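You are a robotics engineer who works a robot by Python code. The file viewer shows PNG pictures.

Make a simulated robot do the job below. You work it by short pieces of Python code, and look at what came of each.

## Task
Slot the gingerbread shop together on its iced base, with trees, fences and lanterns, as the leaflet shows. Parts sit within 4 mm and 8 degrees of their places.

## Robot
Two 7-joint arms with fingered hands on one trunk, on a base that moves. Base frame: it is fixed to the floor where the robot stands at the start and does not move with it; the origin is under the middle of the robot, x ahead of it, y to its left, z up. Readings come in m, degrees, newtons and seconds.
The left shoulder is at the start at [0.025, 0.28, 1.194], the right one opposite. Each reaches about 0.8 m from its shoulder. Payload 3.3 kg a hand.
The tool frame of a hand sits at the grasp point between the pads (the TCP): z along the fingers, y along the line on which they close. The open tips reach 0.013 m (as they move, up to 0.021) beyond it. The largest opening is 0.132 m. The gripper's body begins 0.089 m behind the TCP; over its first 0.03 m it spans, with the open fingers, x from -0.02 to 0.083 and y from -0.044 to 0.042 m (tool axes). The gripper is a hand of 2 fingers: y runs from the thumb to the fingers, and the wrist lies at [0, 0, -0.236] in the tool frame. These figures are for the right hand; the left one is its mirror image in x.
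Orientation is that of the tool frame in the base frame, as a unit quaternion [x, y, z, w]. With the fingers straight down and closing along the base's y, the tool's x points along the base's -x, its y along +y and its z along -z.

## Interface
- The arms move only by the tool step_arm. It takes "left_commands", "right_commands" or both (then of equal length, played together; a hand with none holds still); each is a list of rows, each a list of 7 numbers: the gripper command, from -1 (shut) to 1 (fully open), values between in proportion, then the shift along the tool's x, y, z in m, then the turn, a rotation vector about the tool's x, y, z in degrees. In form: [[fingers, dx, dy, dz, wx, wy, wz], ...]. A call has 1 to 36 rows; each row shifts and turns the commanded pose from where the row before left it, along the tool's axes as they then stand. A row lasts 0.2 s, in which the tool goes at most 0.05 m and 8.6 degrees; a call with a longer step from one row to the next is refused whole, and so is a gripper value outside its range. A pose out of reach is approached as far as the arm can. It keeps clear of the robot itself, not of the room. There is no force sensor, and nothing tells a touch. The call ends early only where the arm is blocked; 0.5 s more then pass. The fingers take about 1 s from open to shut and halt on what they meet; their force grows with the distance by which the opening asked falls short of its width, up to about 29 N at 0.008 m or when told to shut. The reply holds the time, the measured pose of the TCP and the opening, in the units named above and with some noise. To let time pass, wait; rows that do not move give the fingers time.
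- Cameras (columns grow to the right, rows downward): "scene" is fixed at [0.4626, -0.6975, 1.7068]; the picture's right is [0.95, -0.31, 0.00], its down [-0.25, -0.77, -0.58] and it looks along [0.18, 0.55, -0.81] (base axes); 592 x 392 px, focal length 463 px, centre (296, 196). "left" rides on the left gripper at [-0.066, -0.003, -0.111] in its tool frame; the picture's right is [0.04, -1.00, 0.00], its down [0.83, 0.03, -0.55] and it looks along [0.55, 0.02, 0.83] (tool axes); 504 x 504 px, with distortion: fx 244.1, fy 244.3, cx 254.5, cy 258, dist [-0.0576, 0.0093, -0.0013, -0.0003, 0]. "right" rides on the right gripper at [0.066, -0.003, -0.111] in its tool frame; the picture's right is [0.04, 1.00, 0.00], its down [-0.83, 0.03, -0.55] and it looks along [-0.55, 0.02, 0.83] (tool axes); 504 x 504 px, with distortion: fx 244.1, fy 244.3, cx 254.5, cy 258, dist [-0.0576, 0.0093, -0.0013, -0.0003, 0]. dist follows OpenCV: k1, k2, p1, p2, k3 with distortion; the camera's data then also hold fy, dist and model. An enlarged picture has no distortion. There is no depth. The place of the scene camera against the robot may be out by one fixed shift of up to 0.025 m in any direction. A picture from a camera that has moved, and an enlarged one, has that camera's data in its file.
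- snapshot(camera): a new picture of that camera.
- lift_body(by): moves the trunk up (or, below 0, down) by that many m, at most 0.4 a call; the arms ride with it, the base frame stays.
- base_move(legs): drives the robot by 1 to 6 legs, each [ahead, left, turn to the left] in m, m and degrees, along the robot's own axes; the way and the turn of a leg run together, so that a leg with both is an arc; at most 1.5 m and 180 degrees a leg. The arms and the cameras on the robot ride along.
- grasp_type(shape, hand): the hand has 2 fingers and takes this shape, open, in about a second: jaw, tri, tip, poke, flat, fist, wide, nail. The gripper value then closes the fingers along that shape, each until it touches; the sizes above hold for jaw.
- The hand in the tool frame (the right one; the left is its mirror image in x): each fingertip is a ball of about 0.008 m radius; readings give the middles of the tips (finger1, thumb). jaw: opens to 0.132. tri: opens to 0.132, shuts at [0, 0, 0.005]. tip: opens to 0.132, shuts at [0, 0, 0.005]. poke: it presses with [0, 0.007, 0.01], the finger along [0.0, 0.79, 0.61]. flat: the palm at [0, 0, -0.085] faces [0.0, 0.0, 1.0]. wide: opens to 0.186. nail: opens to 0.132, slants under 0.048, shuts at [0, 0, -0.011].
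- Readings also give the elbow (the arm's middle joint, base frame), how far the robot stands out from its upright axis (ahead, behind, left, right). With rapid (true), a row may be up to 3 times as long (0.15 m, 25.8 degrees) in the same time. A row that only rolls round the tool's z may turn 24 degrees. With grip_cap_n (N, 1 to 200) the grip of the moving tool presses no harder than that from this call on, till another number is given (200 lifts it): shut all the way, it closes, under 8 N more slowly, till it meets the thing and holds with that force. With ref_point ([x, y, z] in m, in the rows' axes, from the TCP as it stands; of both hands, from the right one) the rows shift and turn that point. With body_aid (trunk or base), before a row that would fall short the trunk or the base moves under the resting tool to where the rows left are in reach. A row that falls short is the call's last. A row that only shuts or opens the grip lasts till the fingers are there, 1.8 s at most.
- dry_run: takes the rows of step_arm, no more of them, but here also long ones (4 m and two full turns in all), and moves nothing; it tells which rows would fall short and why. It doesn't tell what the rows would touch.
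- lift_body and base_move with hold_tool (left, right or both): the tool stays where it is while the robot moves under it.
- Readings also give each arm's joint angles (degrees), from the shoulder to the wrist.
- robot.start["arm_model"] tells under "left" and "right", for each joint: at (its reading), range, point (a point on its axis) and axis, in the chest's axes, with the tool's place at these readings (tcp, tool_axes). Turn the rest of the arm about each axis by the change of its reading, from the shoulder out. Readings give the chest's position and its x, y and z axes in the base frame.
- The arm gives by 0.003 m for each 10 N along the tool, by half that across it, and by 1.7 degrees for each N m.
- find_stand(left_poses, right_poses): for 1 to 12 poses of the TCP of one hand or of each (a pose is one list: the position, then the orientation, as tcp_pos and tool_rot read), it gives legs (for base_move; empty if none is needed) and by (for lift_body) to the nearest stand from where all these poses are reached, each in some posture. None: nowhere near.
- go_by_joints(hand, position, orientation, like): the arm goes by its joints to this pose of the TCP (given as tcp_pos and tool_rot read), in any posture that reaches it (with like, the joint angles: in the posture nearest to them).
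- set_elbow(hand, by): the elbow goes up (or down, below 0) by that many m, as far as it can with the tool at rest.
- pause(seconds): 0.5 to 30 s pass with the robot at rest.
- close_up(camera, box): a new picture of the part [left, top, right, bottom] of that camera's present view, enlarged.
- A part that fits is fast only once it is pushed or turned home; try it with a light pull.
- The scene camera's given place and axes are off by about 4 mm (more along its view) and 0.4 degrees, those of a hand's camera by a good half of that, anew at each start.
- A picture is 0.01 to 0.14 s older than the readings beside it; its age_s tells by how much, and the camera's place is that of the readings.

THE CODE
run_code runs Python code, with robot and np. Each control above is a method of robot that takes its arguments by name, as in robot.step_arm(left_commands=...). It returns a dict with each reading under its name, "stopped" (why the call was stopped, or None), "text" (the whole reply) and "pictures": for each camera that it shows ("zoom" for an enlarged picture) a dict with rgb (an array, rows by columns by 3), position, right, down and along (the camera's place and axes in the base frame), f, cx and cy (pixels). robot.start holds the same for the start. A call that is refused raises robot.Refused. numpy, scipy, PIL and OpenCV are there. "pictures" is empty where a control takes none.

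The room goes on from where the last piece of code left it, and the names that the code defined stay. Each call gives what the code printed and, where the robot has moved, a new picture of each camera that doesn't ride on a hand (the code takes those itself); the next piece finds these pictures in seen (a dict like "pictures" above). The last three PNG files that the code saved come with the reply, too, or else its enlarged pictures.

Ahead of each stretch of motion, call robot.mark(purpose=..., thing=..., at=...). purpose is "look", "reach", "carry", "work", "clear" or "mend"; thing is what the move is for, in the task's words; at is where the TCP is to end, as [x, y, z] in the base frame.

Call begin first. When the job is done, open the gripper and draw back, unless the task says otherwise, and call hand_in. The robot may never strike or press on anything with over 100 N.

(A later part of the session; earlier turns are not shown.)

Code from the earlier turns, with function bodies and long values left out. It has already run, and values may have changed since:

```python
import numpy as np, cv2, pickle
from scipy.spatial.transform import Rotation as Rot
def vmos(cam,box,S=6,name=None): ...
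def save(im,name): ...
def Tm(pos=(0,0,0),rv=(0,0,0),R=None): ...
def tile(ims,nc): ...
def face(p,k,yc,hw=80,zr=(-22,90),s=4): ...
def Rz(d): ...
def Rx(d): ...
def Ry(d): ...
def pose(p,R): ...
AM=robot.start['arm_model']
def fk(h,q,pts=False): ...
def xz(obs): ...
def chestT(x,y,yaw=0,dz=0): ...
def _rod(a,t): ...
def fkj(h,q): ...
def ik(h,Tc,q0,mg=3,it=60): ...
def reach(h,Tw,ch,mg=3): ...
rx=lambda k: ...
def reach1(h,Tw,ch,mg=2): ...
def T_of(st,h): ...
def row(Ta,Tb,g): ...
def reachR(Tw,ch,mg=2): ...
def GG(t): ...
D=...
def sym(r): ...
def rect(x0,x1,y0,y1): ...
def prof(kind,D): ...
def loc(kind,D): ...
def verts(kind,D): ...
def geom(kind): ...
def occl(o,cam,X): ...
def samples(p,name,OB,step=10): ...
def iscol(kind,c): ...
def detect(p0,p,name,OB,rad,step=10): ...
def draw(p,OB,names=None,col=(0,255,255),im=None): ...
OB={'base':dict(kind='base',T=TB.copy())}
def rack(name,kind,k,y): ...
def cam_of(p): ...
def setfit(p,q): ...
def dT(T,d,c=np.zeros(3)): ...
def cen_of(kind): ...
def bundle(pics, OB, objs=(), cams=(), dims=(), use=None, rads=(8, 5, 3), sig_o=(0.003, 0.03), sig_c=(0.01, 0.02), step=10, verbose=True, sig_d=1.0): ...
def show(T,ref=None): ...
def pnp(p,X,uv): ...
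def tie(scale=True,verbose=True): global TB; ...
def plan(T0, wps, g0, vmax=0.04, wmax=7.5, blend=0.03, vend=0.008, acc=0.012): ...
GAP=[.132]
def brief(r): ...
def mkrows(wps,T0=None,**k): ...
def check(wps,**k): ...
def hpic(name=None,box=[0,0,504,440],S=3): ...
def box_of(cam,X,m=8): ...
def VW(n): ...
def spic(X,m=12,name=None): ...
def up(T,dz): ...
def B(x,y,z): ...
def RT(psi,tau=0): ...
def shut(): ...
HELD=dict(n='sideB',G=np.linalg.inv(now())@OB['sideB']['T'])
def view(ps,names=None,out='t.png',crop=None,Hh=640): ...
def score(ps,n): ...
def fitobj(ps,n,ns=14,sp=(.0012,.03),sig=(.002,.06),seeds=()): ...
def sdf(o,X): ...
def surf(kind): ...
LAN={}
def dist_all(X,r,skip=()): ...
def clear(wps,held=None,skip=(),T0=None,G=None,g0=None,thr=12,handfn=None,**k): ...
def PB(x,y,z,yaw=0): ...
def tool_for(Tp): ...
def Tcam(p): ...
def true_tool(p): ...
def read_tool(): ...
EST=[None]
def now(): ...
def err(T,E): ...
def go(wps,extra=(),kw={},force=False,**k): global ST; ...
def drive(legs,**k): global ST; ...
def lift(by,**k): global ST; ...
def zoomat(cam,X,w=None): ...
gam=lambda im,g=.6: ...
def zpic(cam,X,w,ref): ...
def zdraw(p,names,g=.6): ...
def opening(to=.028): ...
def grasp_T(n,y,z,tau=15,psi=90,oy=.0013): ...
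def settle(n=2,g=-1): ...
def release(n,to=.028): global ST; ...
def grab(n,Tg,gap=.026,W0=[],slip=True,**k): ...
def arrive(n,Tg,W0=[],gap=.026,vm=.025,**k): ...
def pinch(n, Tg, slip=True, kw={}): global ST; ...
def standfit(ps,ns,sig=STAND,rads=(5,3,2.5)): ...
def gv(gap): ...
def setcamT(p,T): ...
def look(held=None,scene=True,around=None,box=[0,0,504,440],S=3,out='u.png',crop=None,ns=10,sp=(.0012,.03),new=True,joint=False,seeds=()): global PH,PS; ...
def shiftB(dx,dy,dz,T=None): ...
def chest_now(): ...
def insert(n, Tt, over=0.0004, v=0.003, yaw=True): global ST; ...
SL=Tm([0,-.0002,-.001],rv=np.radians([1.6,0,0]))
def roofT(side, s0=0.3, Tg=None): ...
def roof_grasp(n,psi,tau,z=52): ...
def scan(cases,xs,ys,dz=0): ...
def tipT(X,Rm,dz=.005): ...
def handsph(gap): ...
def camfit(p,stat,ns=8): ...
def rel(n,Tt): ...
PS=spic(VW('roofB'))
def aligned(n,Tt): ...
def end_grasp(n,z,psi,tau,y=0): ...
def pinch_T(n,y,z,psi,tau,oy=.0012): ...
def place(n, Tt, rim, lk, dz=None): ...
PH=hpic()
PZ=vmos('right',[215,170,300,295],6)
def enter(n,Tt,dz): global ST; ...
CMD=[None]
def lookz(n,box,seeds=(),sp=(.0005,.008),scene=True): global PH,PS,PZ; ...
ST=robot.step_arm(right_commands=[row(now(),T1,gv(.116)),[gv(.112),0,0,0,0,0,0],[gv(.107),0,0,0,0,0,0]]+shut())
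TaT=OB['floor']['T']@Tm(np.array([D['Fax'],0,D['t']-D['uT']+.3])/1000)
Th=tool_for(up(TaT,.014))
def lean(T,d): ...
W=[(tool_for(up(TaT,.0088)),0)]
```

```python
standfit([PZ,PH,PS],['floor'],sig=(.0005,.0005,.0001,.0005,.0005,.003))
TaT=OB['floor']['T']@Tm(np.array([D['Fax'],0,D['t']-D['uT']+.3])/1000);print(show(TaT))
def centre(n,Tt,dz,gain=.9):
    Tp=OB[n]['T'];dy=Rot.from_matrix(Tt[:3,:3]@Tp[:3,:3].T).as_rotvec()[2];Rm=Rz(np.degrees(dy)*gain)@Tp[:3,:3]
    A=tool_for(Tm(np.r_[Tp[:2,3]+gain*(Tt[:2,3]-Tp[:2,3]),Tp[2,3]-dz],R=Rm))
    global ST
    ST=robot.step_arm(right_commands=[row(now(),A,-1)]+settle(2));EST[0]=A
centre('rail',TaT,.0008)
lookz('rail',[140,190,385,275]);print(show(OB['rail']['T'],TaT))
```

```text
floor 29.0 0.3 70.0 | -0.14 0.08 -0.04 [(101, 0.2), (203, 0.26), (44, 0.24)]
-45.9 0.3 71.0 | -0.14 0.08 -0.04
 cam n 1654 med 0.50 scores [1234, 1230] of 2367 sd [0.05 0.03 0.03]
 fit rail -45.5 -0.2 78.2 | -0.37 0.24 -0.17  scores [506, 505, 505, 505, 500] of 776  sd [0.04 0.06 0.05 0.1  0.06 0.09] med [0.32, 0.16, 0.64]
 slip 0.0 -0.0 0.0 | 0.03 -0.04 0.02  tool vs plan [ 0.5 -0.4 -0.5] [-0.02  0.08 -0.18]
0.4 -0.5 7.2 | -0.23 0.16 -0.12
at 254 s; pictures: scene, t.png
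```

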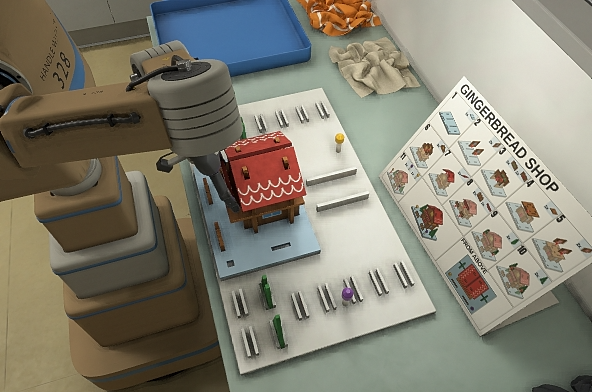

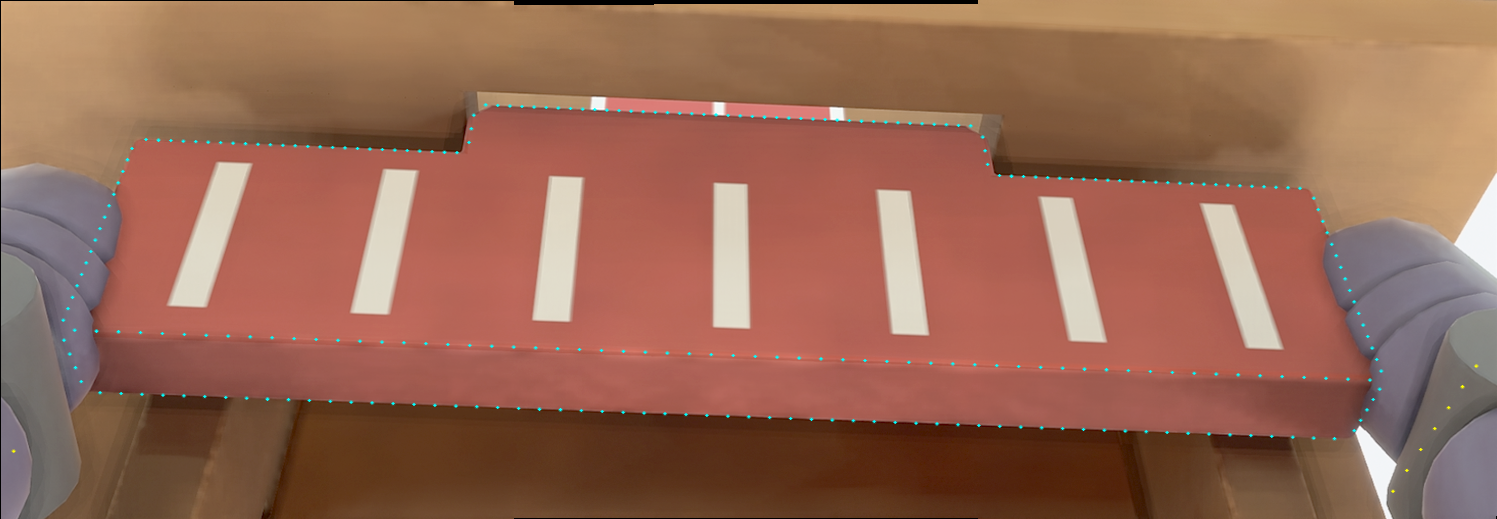

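```python
A=shiftB(-.3,.3,-.1);Bt=shiftB(-.3,.3,-2.4)
rows=[row(now(),A,-1)];EST[0]=A;rows+=mkrows([(Bt,0)],vmax=.001,vend=.0007)+settle(1);ST=robot.step_arm(right_commands=rows);EST[0]=Bt;CMD[0]=Bt.copy()
lk=dict(ns=3,sp=(.0005,.008),crop=(200,450,1450,1100))
look('rail',**lk);print(show(OB['rail']['T'],TaT))
h=OB['rail']['T'][2,3]-TaT[2,3]
if h<.0061:
    go([(shiftB(0,0,-h*1000-.2),0)],vmax=.002,vend=.001,extra=settle(1));Tcmd=now().copy();look('rail',**lk);print(show(OB['rail']['T'],TaT))
```

```text
cam n 1655 med 0.52 scores [1221, 1217] of 2383 sd [0.05 0.03 0.03]
 fit rail -46.2 -0.2 76.3 | -0.44 0.13 -0.24  scores [213, 213, 206] of 355  sd [0.07 0.12 0.07 0.14 0.15 0.13] med [0.22, 0.53]
 slip -0.1 0.0 0.1 | -0.07 -0.08 -0.08
 tool -46.7 -0.9 100.8 | -179.78 15.87 -179.75  vs plan [-0.4 -0.3  0.4] [ 0.   -0.02  0.  ]
-0.4 -0.5 5.3 | -0.30 0.05 -0.20
go t 256.1 rows 4 miss [-0.6  0.8 -0.5] [ 0.13 -0.03 -0.03] gap 0.1093 q [104, 24, -117, 134, -71, -20, 107] 
 cam n 1684 med 0.54 scores [1235, 1230] of 2544 sd [0.05 0.03 0.03]
 fit rail -45.4 -0.1 71.6 | -0.13 0.14 -0.04  scores [201, 201, 201] of 350  sd [0.07 0.12 0.08 0.15 0.16 0.14] med [0.28, 0.57]
 slip 0.0 0.0 0.2 | 0.29 0.09 0.18
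 tool -46.0 -0.9 95.8 | -179.79 15.95 -179.73  vs plan [0.7 0.  0.6] [ 0.02 -0.08  0.02]
0.4 -0.4 0.6 | 0.01 0.06 0.00
at 256 s; pictures: scene, u.png
```

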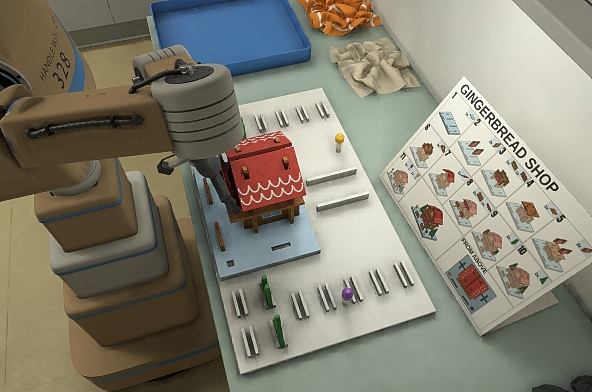

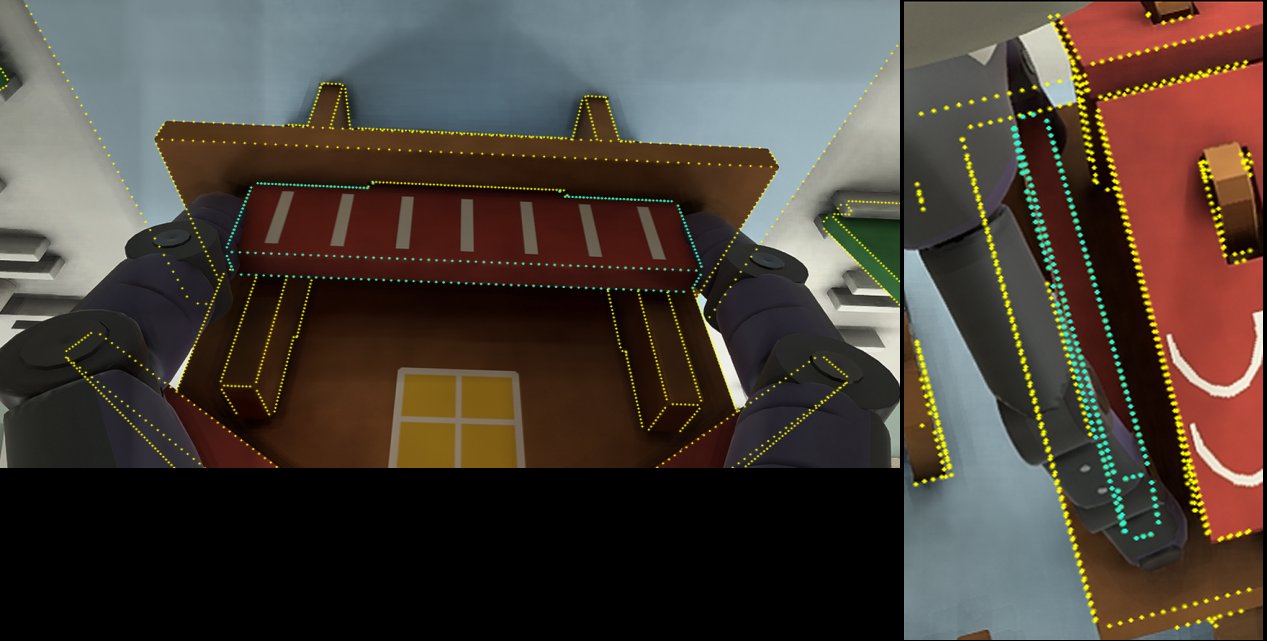

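```python
OB['rail'].pop('piv',None);EST[0]=Tcmd.copy()
robot.mark(purpose='clear',thing='balcony rail',at=shiftB(-25,0,20)[:3,3].round(3).tolist())
ST=robot.step_arm(right_commands=[[gv(g),0,0,0,0,0,0] for g in(.105,.110,.122)]);GAP[0]=.122
TtR=PB(D['tx'],-D['ty'],-7.2,90);TtLa=PB(D['tx'],D['ty'],-7.2,90)
def placed(n,g,Tt):return Tt@np.linalg.inv(OB[n]['T'])@g
gR=end_grasp('tlowR',35,0,10);pR=placed('tlowR',gR,TtR)
gL=end_grasp('tlowL',35,180,10);pL=placed('tlowL',gL,TtLa)
uR=pinch_T('ttopR',0,78,90,15);puR=placed('ttopR',uR,PB(30,-D['ty'],.5))
uL=pinch_T('ttopL',0,78,270,15);puL=placed('ttopL',uL,PB(30,D['ty'],.5))
uL2=pinch_T('ttopL',0,78,90,-10);puL2=placed('ttopL',uL2,PB(30,D['ty'],.5))
def reachR(Tw,ch,mg=2):
    Tc=np.linalg.inv(ch)@Tw;c=Tw[:3,:3]@[1,0,0];ps=np.degrees(np.arctan2(-c[1],-c[0]))
    if ps<-45:ps+=360
    best=None
    for s in([110,20,-110,90,-70,25],[120,60,-110,110,-70,25]):
        q,e=ik('right',Tc,s+[np.clip(80-ps,-160,160)],mg=mg)
        if best is None or e<best[1]:best=(q,e)
        if e<3e-4:break
    return best
cs_=dict(gR=gR,pR=pR,uR=uR,puR=up(puR,.07),gL=gL,pL=pL,pLu=up(pL,.1),uL=uL,uLu=up(uL,.09),puL=puL,puLu=up(puL,.08),uL2=uL2,puL2=puL2,
 pg=tipT(B(117,-270,28),RT(90,10)),pp=tipT(B(-80,-125,38),RT(90,10)),yg0=tipT(B(244,106,28),RT(0,20)),yp0=tipT(B(-80,125,38),RT(0,20)),yg9=tipT(B(244,106,28),RT(90,15)),yp9=tipT(B(-80,125,38),RT(90,15)))
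scan(cs_,(.184,.23,.28),(.082,.17,.25,.31),.06)
```

```text
0.184 0.082 gL:20 pL:11 uL:88 uLu:81 puL:13 puLu:9 uL2:65 pg:4 yg0:19 yg9:52
0.184 0.17 pL:24 pLu:16 uL:48 uLu:42 puL:17 puLu:15 uL2:23 pg:29 yg0:2 yg9:44
0.184 0.25 uR:20 pL:44 pLu:40 uL:17 uLu:11 puL:36 puLu:36 pg:56 yg9:45
0.184 0.31 uR:42 puR:1 pL:63 pLu:59 uL:14 uLu:9 puL:53 puLu:55 pg:80 yg9:50
0.23 0.082 gL:5 uL:77 uLu:71 uL2:57 yg9:24
0.23 0.17 pL:3 uL:35 uLu:29 uL2:12 pg:8 yg9:16
0.23 0.25 uR:7 pL:26 pLu:21 uL:2 puL:16 puLu:16 pg:37 yp0:18 yg9:17
0.23 0.31 uR:27 pL:45 pLu:42 puL:34 puLu:36 pg:61 yp0:19 yg9:22
0.28 0.082 uL:69 uLu:64 uL2:52 yp0:14
0.28 0.17 uL:23 uLu:18 uL2:6 yp0:18
0.28 0.25 pL:7 pLu:2 pg:17 yp0:46 yp9:2
0.28 0.31 uR:10 pL:27 pLu:24 puL:15 puLu:16 pg:41 yp0:48
at 258 s; pictures: scene
```

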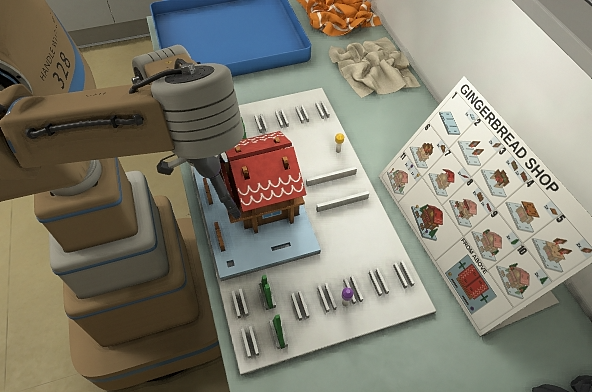

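```python
import inspect
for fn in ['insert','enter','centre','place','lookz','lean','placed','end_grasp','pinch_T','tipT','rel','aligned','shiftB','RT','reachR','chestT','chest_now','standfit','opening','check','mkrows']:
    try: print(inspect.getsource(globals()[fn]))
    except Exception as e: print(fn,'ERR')
print('now',show(now()),'read',show(read_tool()))
for k in ['gR','pR','gL','pL','uR','puR','uL','puL','uL2','puL2','pg','pp','yg0','yg9','yp0','yp9']:
    if k in globals(): print(k,show(globals()[k]))
for n in OB: print(n,OB[n]['kind'],show(OB[n]['T']))
print(D);print(LAN, SL)
print(ST['text'])
```

```text
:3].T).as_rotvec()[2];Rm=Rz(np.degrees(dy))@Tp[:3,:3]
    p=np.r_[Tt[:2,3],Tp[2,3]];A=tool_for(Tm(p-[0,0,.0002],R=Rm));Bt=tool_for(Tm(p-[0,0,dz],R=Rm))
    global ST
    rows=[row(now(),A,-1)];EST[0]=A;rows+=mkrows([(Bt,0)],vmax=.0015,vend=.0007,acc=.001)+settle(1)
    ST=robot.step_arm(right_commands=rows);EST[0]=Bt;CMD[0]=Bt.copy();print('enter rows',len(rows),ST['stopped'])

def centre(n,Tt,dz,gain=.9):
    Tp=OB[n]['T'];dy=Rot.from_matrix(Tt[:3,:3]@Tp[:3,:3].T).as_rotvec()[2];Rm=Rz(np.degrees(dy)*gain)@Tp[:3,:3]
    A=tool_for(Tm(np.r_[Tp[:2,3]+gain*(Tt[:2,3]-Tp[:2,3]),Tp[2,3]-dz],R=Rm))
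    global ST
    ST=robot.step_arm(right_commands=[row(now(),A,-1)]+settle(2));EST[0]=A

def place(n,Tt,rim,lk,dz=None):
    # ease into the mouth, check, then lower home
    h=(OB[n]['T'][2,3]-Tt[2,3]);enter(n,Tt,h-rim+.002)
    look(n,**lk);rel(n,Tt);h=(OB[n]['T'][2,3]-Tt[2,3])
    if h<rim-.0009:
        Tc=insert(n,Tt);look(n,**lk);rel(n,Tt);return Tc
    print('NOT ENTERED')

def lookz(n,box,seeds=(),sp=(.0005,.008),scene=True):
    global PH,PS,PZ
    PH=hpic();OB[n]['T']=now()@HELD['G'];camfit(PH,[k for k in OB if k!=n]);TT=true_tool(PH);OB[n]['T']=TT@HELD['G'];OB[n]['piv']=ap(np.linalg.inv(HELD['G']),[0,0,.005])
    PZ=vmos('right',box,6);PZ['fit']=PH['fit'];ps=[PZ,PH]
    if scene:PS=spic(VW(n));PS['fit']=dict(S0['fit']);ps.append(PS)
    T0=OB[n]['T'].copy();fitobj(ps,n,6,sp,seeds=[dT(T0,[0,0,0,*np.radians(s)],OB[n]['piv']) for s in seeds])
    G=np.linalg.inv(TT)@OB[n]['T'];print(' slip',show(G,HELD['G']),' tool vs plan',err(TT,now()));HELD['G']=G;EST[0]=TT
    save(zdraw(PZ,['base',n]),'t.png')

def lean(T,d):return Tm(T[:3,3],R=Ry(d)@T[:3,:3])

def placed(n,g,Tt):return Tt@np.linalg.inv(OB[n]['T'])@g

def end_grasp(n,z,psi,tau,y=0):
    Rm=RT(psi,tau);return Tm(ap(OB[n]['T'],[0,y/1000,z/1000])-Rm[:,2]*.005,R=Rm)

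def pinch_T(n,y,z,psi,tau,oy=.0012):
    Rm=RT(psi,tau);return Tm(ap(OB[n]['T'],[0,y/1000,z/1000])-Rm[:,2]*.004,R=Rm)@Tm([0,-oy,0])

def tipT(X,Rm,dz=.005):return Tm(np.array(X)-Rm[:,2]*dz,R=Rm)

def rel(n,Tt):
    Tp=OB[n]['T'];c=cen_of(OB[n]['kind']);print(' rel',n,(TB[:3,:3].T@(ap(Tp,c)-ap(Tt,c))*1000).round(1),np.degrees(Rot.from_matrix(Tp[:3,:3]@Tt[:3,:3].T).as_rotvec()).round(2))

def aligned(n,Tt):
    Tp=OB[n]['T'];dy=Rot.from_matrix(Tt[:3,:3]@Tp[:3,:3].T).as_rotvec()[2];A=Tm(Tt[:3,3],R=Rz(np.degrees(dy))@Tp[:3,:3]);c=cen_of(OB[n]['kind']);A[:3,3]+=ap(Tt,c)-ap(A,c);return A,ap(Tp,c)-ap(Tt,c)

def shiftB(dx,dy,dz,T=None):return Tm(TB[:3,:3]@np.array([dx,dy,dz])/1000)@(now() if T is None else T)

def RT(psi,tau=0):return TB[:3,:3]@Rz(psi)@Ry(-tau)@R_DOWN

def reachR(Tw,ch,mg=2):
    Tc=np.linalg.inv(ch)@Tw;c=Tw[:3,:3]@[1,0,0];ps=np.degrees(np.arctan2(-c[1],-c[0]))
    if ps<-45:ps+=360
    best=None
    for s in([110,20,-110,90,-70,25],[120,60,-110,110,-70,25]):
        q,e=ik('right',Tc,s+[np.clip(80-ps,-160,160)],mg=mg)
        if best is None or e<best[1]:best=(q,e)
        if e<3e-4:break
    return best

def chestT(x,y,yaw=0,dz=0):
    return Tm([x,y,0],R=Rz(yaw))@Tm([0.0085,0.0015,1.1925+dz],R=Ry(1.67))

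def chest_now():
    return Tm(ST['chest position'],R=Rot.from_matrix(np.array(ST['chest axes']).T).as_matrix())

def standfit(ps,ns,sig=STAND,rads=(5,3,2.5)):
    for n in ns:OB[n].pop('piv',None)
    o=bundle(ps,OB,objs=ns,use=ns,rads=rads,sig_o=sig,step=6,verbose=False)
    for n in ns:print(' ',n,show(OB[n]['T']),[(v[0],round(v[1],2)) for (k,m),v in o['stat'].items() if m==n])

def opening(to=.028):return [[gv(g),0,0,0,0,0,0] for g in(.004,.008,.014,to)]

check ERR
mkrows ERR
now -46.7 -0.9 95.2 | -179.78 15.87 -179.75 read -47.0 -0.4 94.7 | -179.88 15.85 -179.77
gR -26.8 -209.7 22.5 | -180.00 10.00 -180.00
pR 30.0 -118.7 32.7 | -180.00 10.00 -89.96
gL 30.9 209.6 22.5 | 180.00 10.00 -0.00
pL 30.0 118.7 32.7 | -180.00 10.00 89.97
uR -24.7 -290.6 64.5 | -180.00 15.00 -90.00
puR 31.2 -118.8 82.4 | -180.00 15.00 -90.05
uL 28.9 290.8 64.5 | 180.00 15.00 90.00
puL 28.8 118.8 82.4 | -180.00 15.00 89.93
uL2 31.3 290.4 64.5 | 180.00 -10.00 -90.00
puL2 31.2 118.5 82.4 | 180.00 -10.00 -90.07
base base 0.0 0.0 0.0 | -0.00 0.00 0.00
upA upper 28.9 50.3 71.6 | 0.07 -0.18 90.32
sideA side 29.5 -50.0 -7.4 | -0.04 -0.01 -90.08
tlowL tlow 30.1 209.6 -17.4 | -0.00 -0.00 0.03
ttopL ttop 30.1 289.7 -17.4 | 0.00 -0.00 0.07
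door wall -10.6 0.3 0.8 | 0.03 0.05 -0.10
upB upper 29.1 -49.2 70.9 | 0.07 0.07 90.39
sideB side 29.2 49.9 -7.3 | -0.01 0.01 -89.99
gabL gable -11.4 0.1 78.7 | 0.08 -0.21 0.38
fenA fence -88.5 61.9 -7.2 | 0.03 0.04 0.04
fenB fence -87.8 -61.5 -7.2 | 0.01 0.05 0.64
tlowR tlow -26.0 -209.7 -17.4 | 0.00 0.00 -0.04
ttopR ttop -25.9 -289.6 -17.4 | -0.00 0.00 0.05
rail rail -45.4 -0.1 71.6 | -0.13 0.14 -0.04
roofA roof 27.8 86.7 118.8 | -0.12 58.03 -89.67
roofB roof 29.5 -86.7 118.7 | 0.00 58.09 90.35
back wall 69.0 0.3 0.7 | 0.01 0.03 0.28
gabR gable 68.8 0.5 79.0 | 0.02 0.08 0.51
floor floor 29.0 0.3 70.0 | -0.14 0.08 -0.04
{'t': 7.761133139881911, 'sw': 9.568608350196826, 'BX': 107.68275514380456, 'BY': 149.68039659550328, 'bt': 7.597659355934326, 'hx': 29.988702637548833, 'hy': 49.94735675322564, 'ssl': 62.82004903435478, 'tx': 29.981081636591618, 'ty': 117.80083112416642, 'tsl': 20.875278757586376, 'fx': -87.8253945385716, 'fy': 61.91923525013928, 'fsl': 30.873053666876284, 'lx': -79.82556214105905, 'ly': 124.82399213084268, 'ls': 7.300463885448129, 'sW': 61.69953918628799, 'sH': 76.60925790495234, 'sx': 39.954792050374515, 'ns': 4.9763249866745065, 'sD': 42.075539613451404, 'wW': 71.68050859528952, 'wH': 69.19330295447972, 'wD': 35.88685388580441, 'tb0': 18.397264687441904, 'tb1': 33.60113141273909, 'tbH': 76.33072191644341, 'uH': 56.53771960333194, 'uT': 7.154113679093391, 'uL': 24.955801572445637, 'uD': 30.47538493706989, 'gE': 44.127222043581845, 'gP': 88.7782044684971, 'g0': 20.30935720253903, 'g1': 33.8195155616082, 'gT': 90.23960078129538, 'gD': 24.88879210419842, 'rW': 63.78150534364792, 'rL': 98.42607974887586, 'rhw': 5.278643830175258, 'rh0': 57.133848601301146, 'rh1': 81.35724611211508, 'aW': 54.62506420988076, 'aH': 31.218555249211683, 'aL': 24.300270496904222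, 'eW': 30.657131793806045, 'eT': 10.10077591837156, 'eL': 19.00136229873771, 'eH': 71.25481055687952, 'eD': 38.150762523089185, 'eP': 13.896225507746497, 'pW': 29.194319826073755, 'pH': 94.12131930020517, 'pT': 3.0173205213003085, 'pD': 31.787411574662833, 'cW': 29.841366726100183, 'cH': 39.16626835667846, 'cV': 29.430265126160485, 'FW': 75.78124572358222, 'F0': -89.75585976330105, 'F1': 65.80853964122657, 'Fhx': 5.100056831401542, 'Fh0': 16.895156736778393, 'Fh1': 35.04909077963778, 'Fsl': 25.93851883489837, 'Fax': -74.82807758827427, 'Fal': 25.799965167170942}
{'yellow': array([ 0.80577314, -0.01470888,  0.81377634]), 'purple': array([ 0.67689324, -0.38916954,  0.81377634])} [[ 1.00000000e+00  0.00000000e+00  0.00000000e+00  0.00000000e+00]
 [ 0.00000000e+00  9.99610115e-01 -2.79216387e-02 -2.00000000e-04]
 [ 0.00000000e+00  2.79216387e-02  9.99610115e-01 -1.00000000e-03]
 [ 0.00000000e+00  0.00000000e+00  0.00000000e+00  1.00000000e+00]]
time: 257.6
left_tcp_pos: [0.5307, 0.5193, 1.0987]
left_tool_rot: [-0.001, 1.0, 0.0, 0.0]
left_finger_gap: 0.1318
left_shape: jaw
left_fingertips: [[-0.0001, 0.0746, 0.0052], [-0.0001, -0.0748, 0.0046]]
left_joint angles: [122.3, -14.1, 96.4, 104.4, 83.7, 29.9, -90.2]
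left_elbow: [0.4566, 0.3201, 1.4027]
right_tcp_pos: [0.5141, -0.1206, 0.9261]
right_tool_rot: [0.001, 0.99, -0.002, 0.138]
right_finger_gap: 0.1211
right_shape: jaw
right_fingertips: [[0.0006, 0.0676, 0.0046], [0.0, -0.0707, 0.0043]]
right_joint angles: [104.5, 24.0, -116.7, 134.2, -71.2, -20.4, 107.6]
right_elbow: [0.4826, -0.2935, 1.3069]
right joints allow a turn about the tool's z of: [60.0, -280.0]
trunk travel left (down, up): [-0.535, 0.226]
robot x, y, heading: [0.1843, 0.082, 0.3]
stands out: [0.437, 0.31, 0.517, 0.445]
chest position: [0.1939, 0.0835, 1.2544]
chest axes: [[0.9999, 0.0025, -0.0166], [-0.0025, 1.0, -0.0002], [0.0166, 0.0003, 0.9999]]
at 258 s; pictures: none, as the robot has not moved
```

```python
p=vmos('scene',[60,60,480,340],3)
save(p['rgb'],'a.png')
p2=robot.snapshot(camera='scene')['pictures']['scene'];save(p2['rgb'],'b.png')
print(p['rgb'].shape)
```

```text
(839, 1259, 3)
at 258 s; pictures: a.png, b.png
```

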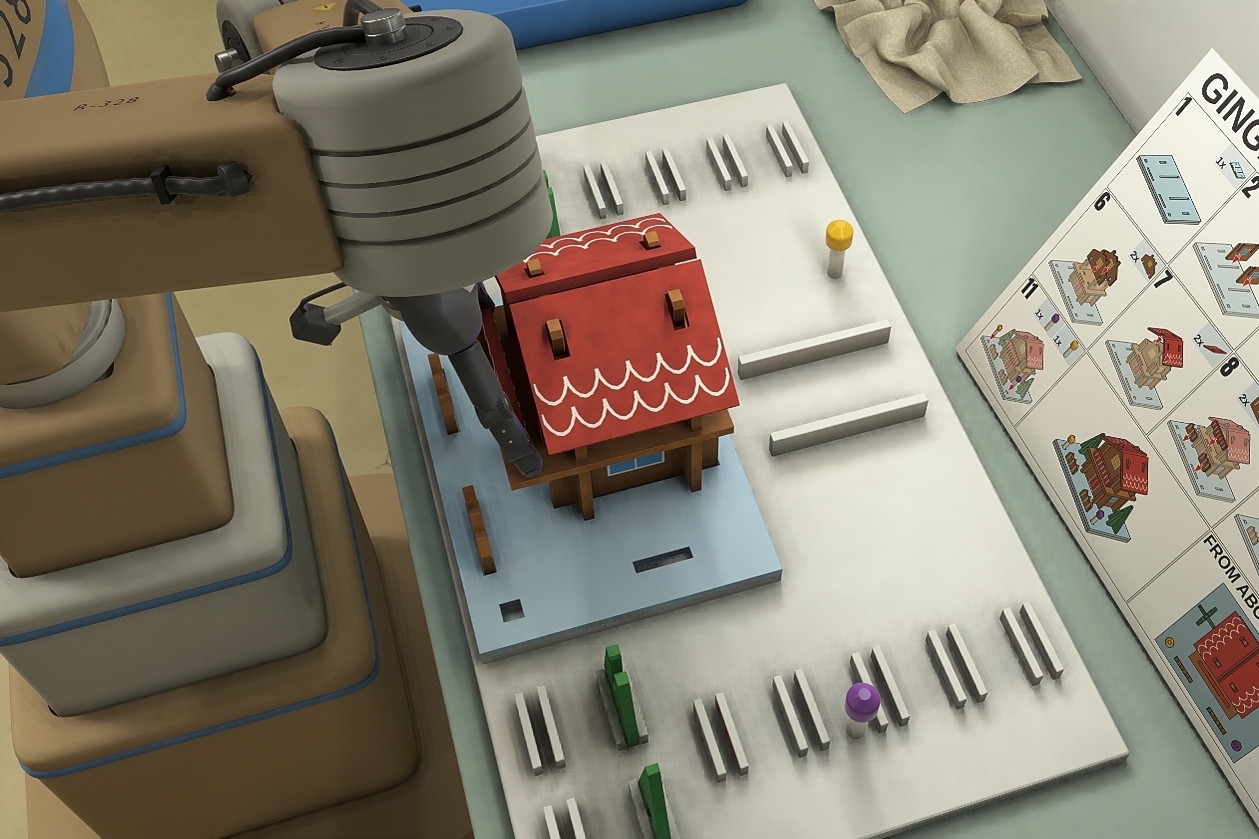

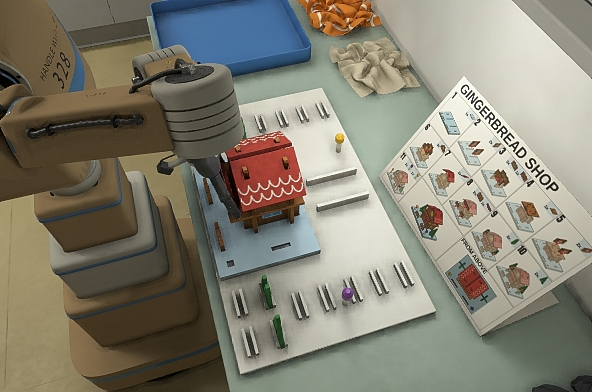

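```python
def TP(x,y,z,psi,tau):return Tm(B(x,y,z),R=RT(psi,tau))
A1=TP(-78,-4,100,0,13)
A2=TP(-84,-90,112,0,5)
A3=TP(-50,-209.7,100,0,9)
A4=TP(-34,-209.7,66,0,10)
W=[(A1,.120,.02),(A2,.085),(A3,.062),(A4,.06,.03),(gR,.06,.02)]
clear(W,skip=(),thr=15);check(W)
cases=dict(gL=gL,pL=pL,pLh=up(pL,.03),gLh=up(gL,.06),uR=uR,uRh=up(uR,.05),puR=puR,puRh=up(puR,.075),uL=uL,puL=puL,puLh=up(puL,.075),uL2=uL2,puL2=puL2,puL2h=up(puL2,.075))
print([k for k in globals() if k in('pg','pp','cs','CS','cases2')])
scan(cases,[.26,.29],[.17,.2,.23],.06)
```

```text
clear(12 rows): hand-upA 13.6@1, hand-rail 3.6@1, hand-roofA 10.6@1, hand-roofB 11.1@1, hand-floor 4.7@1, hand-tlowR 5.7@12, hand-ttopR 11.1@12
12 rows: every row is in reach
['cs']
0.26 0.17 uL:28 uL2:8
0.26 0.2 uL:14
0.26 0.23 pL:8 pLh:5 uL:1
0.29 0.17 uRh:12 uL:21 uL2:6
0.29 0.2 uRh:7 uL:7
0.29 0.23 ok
at 258 s; pictures: scene
```

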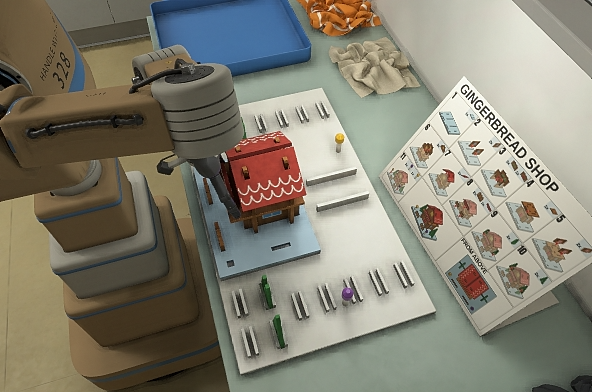

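```python
robot.mark(purpose='reach',thing='right lower tree half',at=[float(v) for v in gR[:3,3]])
W=[(A1,.122,.02),(A2,.088),(A3,.064),(A4,.061,.03),(gR,.060,.018)]
go(W,extra=settle(1,gv(.060)))
HELD.clear()
look(None,scene=True,around=['tlowR','ttopR'])
standfit([PH,PS],['tlowR'])
print((np.linalg.inv(now())@end_grasp('tlowR',35,0,10))[:3,3]*1000, ST['right_fingertips'])
```

```text
go t 261.5 rows 13 miss [ 0.3 -0.  -0.6] [ 0.09  0.13 -0.2 ] gap 0.0598 q [97, 66, -125, 112, -54, -15, 43] 
 cam n 833 med 0.52 scores [606, 605] of 1392 sd [0.05 0.05 0.05]
 tool -26.3 -209.5 22.5 | 179.85 9.94 179.79  vs plan [0.5 0.1 0. ] [ 0.15  0.05 -0.19]
  tlowR -25.9 -209.7 -17.4 | 0.00 0.00 -0.59 [(272, 1.02), (10, 0.33)]
[ 0.47775464 -0.15198565 -0.07898055] [[0.0004, 0.0378, 0.006], [-0.0009, -0.0389, 0.0048]]
at 261 s; pictures: scene, u.png
```

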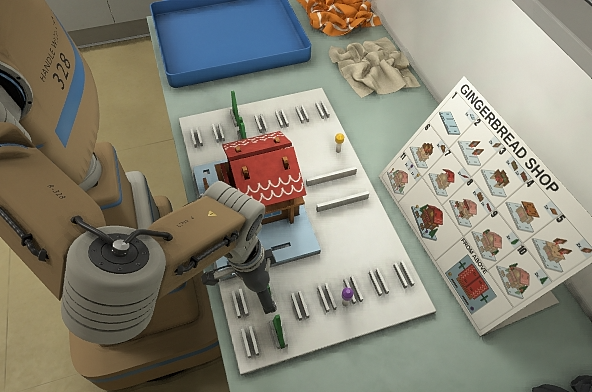

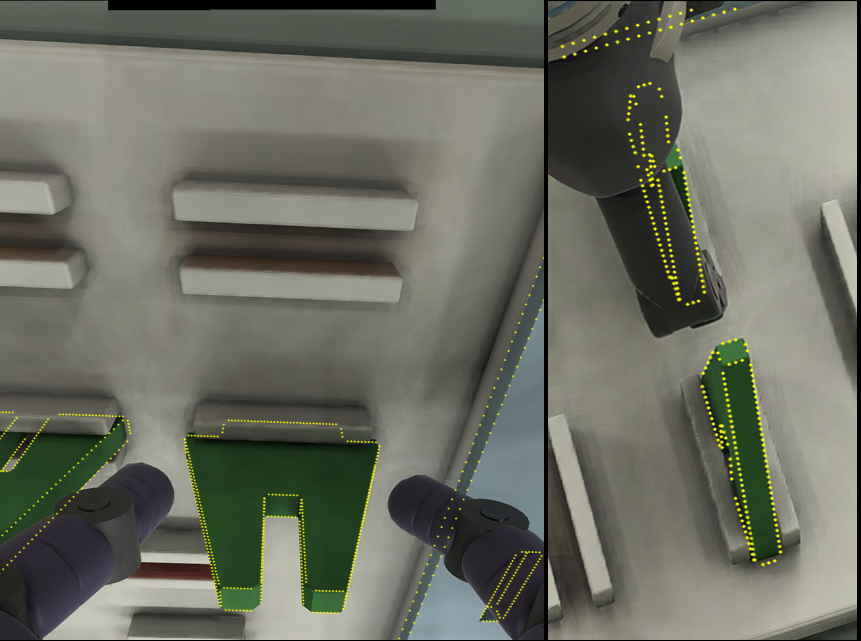

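```python
n='tlowR'
rows=[[gv(.053),0.0004,0,0,0,0,0],[gv(.049),0,0,0,0,0,0],[gv(.045),0,0,0,0,0,0]]+shut()
ST=robot.step_arm(right_commands=rows);EST[0]=now()@Tm([.0004,0,0]);GAP[0]=0
print(ST['right_finger_gap'],ST['right_fingertips'],ST['stopped'])
HELD.update(n=n,G=np.linalg.inv(now())@OB[n]['T'])
look(n,scene=False,sp=(.001,.02))
print(show(OB[n]['T']))
```

```text
0.0423 [[-0.001, 0.0283, 0.0058], [-0.0002, -0.0292, 0.0044]] None
 cam n 624 med 0.46 scores [459, 441] of 1044 sd [0.07 0.09 0.06]
 fit tlowR -25.0 -209.4 -17.0 | -0.19 -1.27 -0.23  scores [172, 172, 172, 172, 172] of 349  sd [0.11 0.03 0.1  0.06 0.13 0.17] med [0.38]
 slip 1.1 -0.5 -0.5 | -0.15 -1.25 0.36
 tool -26.9 -208.7 23.3 | 179.89 9.97 179.79  vs plan [-0.2  0.8  0.9] [-0.03 -0.02 -0.  ]
-25.0 -209.4 -17.0 | -0.19 -1.27 -0.23
at 263 s; pictures: scene, u.png
```

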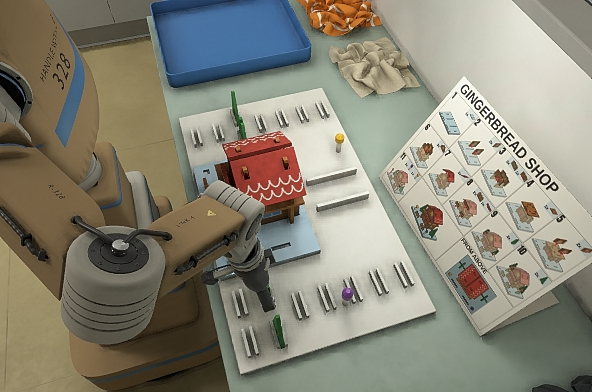

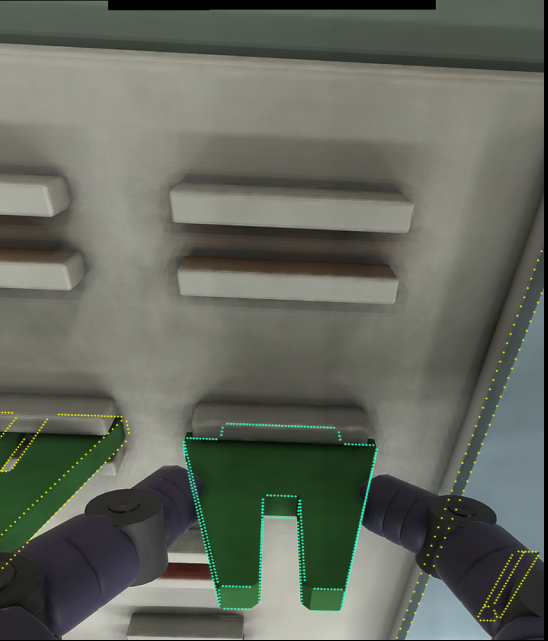

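```python
Tt=TtR
H=tool_for(up(Tt,.0145))
print(show(H))
L1=up(now(),.026)
M1=tool_for(PB(18,-140,20,70))
W=[(L1,0,.015),(M1,0),(up(H,.006),0,.025),(H,0,.01)]
clear(W,held=n,thr=14,blend=.015);check(W,blend=.015)
```

```text
29.4 -118.8 47.7 | 179.70 8.70 -90.01
 clear(18 rows): part-tray 3.9@1, part-base 7.4@18
18 rows: every row is in reach
at 263 s; pictures: scene
```

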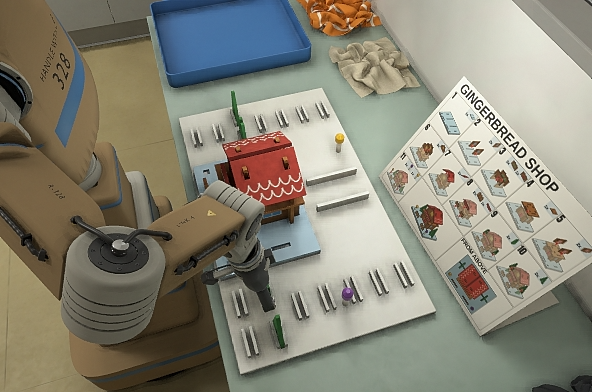

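```python
robot.mark(purpose='carry',thing='right lower tree half',at=[float(v) for v in tool_for(Tt)[:3,3]])
L1=up(now(),.031)
W=[(L1,0,.015),(M1,0),(up(H,.006),0,.025),(H,0,.01)]
go(W,extra=settle(2),blend=.014)
look(n,scene=True,sp=(.001,.02));rel(n,Tt)
```

```text
go t 267.3 rows 20 miss [-1.3 -0.5 -1.7] [ 0.03 -0.17 -0.1 ] gap 0.042 q [97, 45, -122, 93, -56, 9, -41] 
 cam n 871 med 0.36 scores [751, 750, 491] of 1506 sd [0.08 0.09 0.08]
 fit tlowR 28.7 -117.9 5.8 | -0.49 0.99 89.87  scores [235, 234, 234, 233, 233] of 419  sd [0.1  0.03 0.11 0.08 0.09 0.2 ] med [0.42, 0.24]
 slip -1.5 0.0 -0.7 | -0.28 1.08 -0.09
 tool 28.1 -117.5 46.8 | 179.91 8.79 -90.01  vs plan [-1.4  1.3 -0.8] [ 0.09 -0.21 -0.03]
 rel tlowR [-1.6  0.5 13. ] [-0.99 -0.48 -0.12]
at 267 s; pictures: scene, u.png
```

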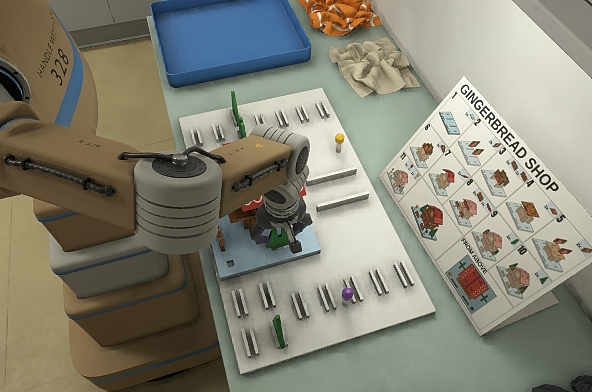

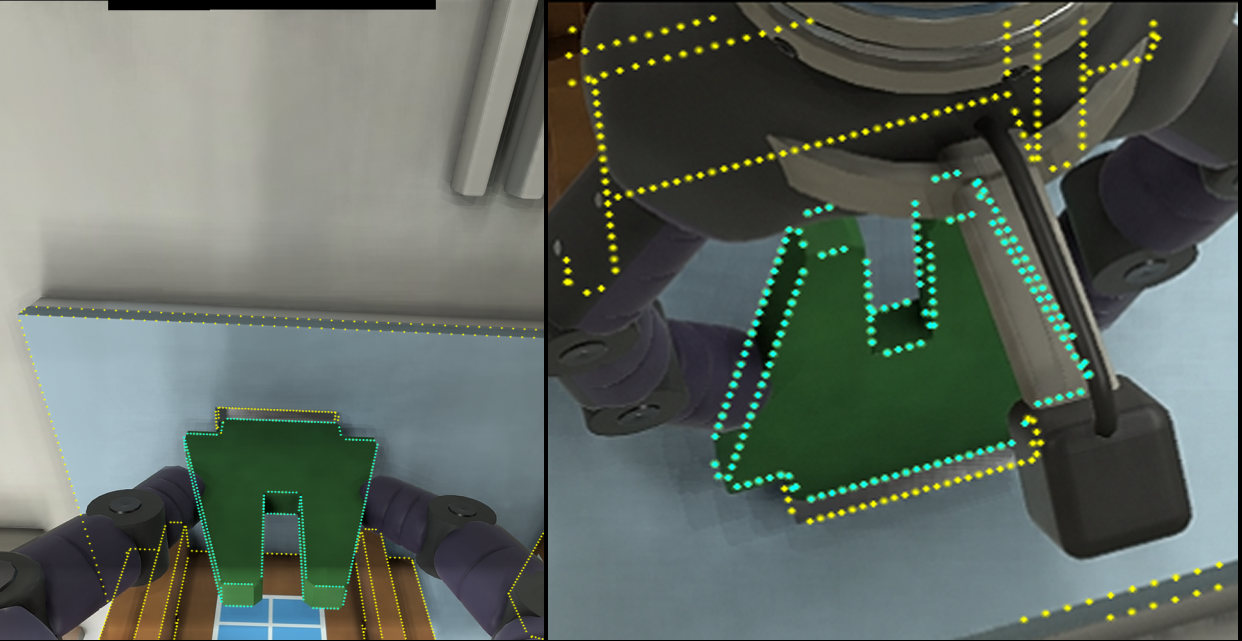

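```python
H2=tool_for(up(Tt,.0097))
go([(H2,0,.004)],extra=settle(2),vend=.003)
look(n,scene=True,sp=(.0008,.012));rel(n,Tt)
```

```text
go t 268.2 rows 4 miss [ 0.7 -1.5 -0.2] [-0.28  0.2   0.3 ] gap 0.042 q [97, 44, -122, 91, -56, 11, -43] 
 cam n 885 med 0.50 scores [749, 743] of 1454 sd [0.08 0.09 0.08]
 fit tlowR 30.4 -117.8 2.7 | 0.21 0.31 90.31  scores [224, 224, 224, 223, 223] of 419  sd [0.1  0.03 0.11 0.08 0.09 0.2 ] med [0.5, 0.32]
 slip 0.0 0.0 -0.1 | -0.00 0.15 -0.07
 tool 30.3 -118.0 43.9 | 179.20 9.62 -89.62  vs plan [0.6 0.1 0.3] [-0.16  0.21  0.38]
 rel tlowR [0.6 0.2 9.9] [-0.31  0.21  0.31]
at 268 s; pictures: scene, u.png
```

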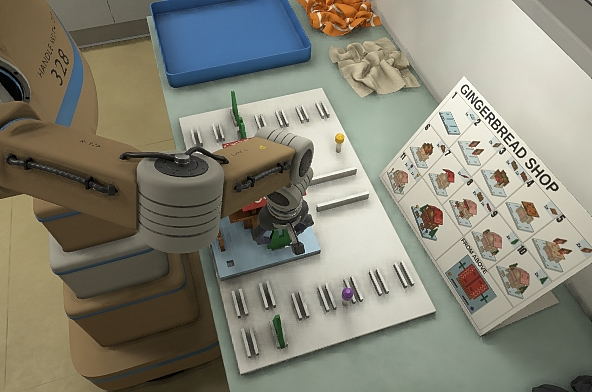

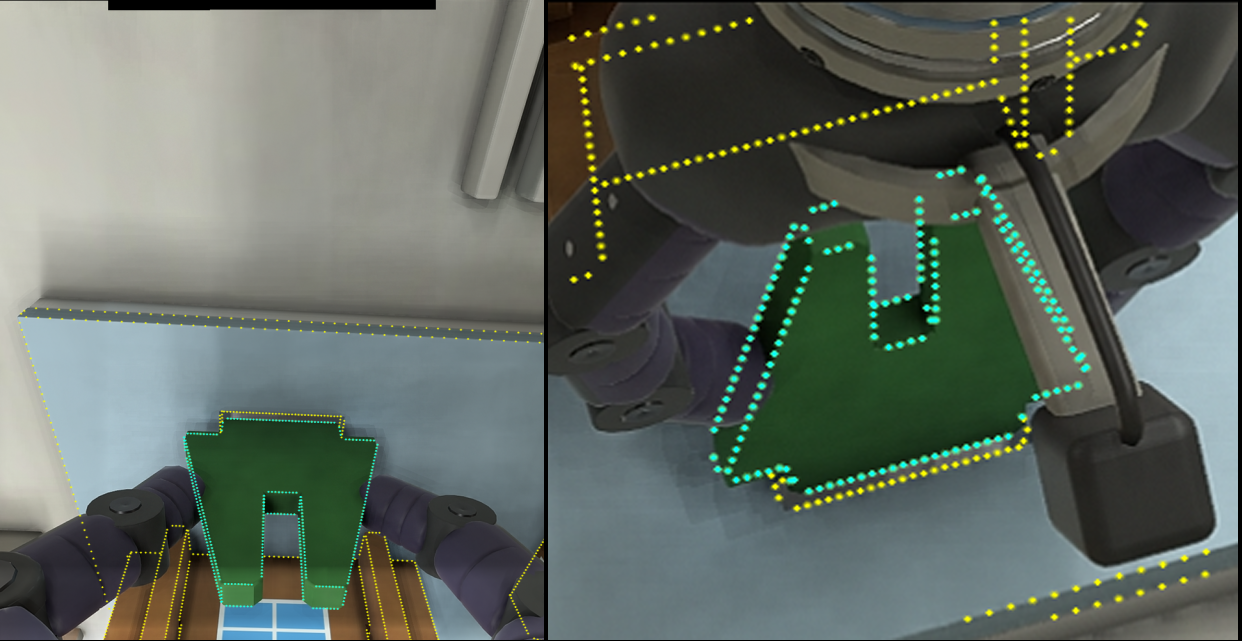

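```python
Tc=place(n,Tt,.0077,dict(scene=True,sp=(.0008,.012)))
```

```text
enter rows 6 None
 cam n 874 med 0.42 scores [765, 764] of 1446 sd [0.08 0.08 0.09]
 fit tlowR 29.6 -117.6 -2.0 | 0.23 -0.10 89.85  scores [203, 177, 176, 175, 174] of 414  sd [0.11 0.03 0.12 0.08 0.1  0.21] med [0.58, 0.58]
 slip 0.6 0.0 -0.1 | -0.00 -0.37 0.06
 tool 29.5 -118.4 39.3 | 179.19 9.65 -90.14  vs plan [-0.4 -0.4 -0.4] [ 0.03  0.02 -0.21]
 rel tlowR [-0.3  0.1  5.2] [ 0.1   0.23 -0.15]
insert rows 5 None miss [ 0.9 -1.   1.4] [ 0.06  0.04 -0.09] gap 0.042
 cam n 856 med 0.34 scores [774, 773] of 1419 sd [0.08 0.08 0.09]
 fit tlowR 30.0 -118.4 -7.2 | 0.23 0.11 90.08  scores [184, 181, 180, 178, 178] of 366  sd [0.11 0.03 0.12 0.08 0.14 0.19] med [0.53, 0.49]
 slip -0.4 -0.1 0.1 | -0.08 0.20 0.17
 tool 29.9 -118.8 34.1 | 179.11 9.65 -90.10  vs plan [ 0.  -0.2  0.4] [-0.    0.07 -0.1 ]
 rel tlowR [ 0.2 -0.6  0. ] [-0.11  0.23  0.08]
at 271 s; pictures: scene, u.png
```

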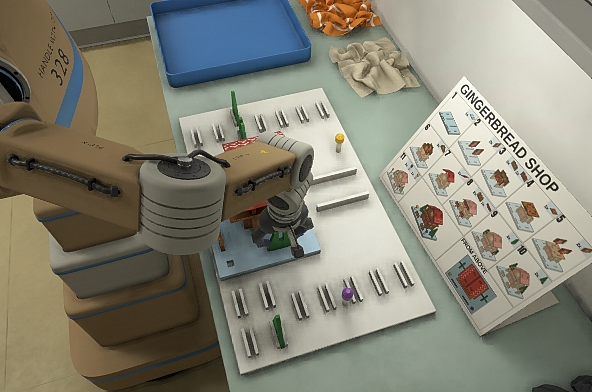

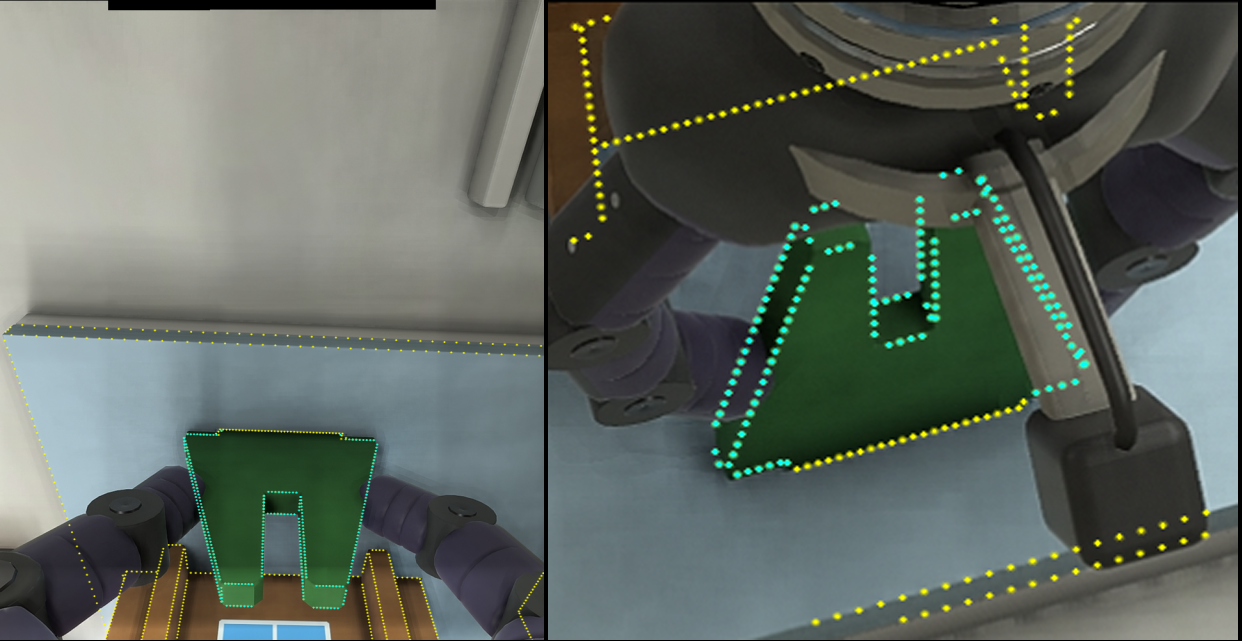

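```python
print(np.array(AM['right']['range']))
def lanT(x,y,z,psi,tau):return tipT(B(x,y,z),RT(psi,tau))
cases=dict(gL=gL,pL=pL,pLh=up(pL,.03),gLh=up(gL,.06),uL=uL,puL=puL,puLh=up(puL,.075),uL2=uL2,puL2=puL2,puL2h=up(puL2,.075),uR=uR,uRh=up(uR,.05),puR=puR,puRh=up(puR,.075))
for x,y in[(.29,.23),(.295,.25)]:
    ch=chestT(x,y,0,.06);print(x,y)
    for k,T_ in cases.items():
        q,e=reachR(T_,ch);print('  ',k,np.round(q).astype(int),round(e*1000,1))
ch=chestT(.29,.23,0,.06)
for nm,(x,y,z) in dict(pg=(117.4,-269.9,28),pp=(-79.8,-124.8,38),yg=(243.6,105.6,28),yp=(-79.8,124.8,38)).items():
    for tau in(-10,0,10,20):
        print(nm,tau,[ (psi,int(reachR(lanT(x,y,z,psi,tau),ch)[1]*1000)) for psi in(0,45,90,135,180,225)])
```

```text
[[ -66.  170.]
 [ -23.  147.]
 [-147.  147.]
 [   2.  144.]
 [ -84.   84.]
 [-115.  115.]
 [-172.  172.]]
0.29 0.23
   gL [  92   12 -117   99  -64    7  -93] 0.0
   pL [ 109    9 -140  118  -50   -2 -170] 0.0
   pLh [ 110   14 -133  121  -58    0 -170] 0.0
   gLh [ 100   14 -112  106  -69   13  -89] 0.0
   uL [ 102  -19 -119   87  -73   15 -166] 0.0
   puL [ 107   13 -122  120  -72    3 -168] 0.0
   puLh [ 118   16 -115  125  -77   15 -167] 0.0
   uL2 [  99  -13 -114   92  -74    9   13] 0.0
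   puL2 [ 104   21 -117  121  -74    0    8] 0.0
   puL2h [ 115   23 -110  126  -79   13   10] 0.0
   uR [ 108   75 -143   52  -69   39 -112] 0.0
   uRh [ 121   75 -145   50  -82   35 -119] 0.0
   puR [ 114   78 -128   98  -68   16  -70] 0.0
   puRh [ 133   78 -132  100  -82   21  -69] 0.0
0.295 0.25
   gL [  93   16 -117  103  -64    5  -94] 0.0
   pL [ 111   10 -145  121  -46   -4 -170] 2.0
   pLh [ 116   12 -143  124  -48   -1 -170] 0.0
   gLh [ 100   18 -112  110  -69   12  -90] 0.0
   uL [ 102  -15 -118   93  -73   13 -164] 0.0
   puL [ 108   17 -124  123  -72    1 -168] 0.0
   puLh [ 118   20 -116  128  -77   14 -168] 0.0
   uL2 [  99   -9 -113   98  -74    7   15] 0.0
   puL2 [ 104   25 -118  124  -74   -1    7] 0.0
   puL2h [ 115   27 -111  129  -79   12    8] 0.0
   uR [ 102   71 -145   42  -67   48 -116] 0.0
   uRh [ 111   70 -145   37  -82   45 -127] 0.8
   puR [ 115   80 -130   94  -70   17  -75] 0.0
   puRh [ 140   79 -141   97  -82   23  -74] 0.0
pg -10 [(0, 16), (45, 0), (90, 0), (135, 0), (180, 1), (225, 128)]
pg 0 [(0, 0), (45, 0), (90, 0), (135, 0), (180, 8), (225, 117)]
pg 10 [(0, 0), (45, 0), (90, 6), (135, 19), (180, 27), (225, 109)]
pg 20 [(0, 0), (45, 0), (90, 18), (135, 48), (180, 51), (225, 104)]
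pp -10 [(0, 0), (45, 0), (90, 0), (135, 0), (180, 0), (225, 57)]
pp 0 [(0, 0), (45, 0), (90, 0), (135, 0), (180, 0), (225, 34)]
pp 10 [(0, 0), (45, 0), (90, 0), (135, 0), (180, 0), (225, 14)]
pp 20 [(0, 0), (45, 0), (90, 0), (135, 0), (180, 0), (225, 0)]
yg -10 [(0, 19), (45, 15), (90, 0), (135, 0), (180, 0), (225, 0)]
yg 0 [(0, 0), (45, 0), (90, 0), (135, 0), (180, 0), (225, 0)]
yg 10 [(0, 0), (45, 0), (90, 0), (135, 6), (180, 18), (225, 20)]
yg 20 [(0, 0), (45, 0), (90, 0), (135, 23), (180, 47), (225, 46)]
yp -10 [(0, 0), (45, 0), (90, 0), (135, 13), (180, 29), (225, 27)]
yp 0 [(0, 7), (45, 7), (90, 7), (135, 7), (180, 7), (225, 7)]
yp 10 [(0, 29), (45, 27), (90, 10), (135, 0), (180, 0), (225, 0)]
yp 20 [(0, 45), (45, 38), (90, 3), (135, 0), (180, 0), (225, 0)]
at 271 s; pictures: none, as the robot has not moved
```

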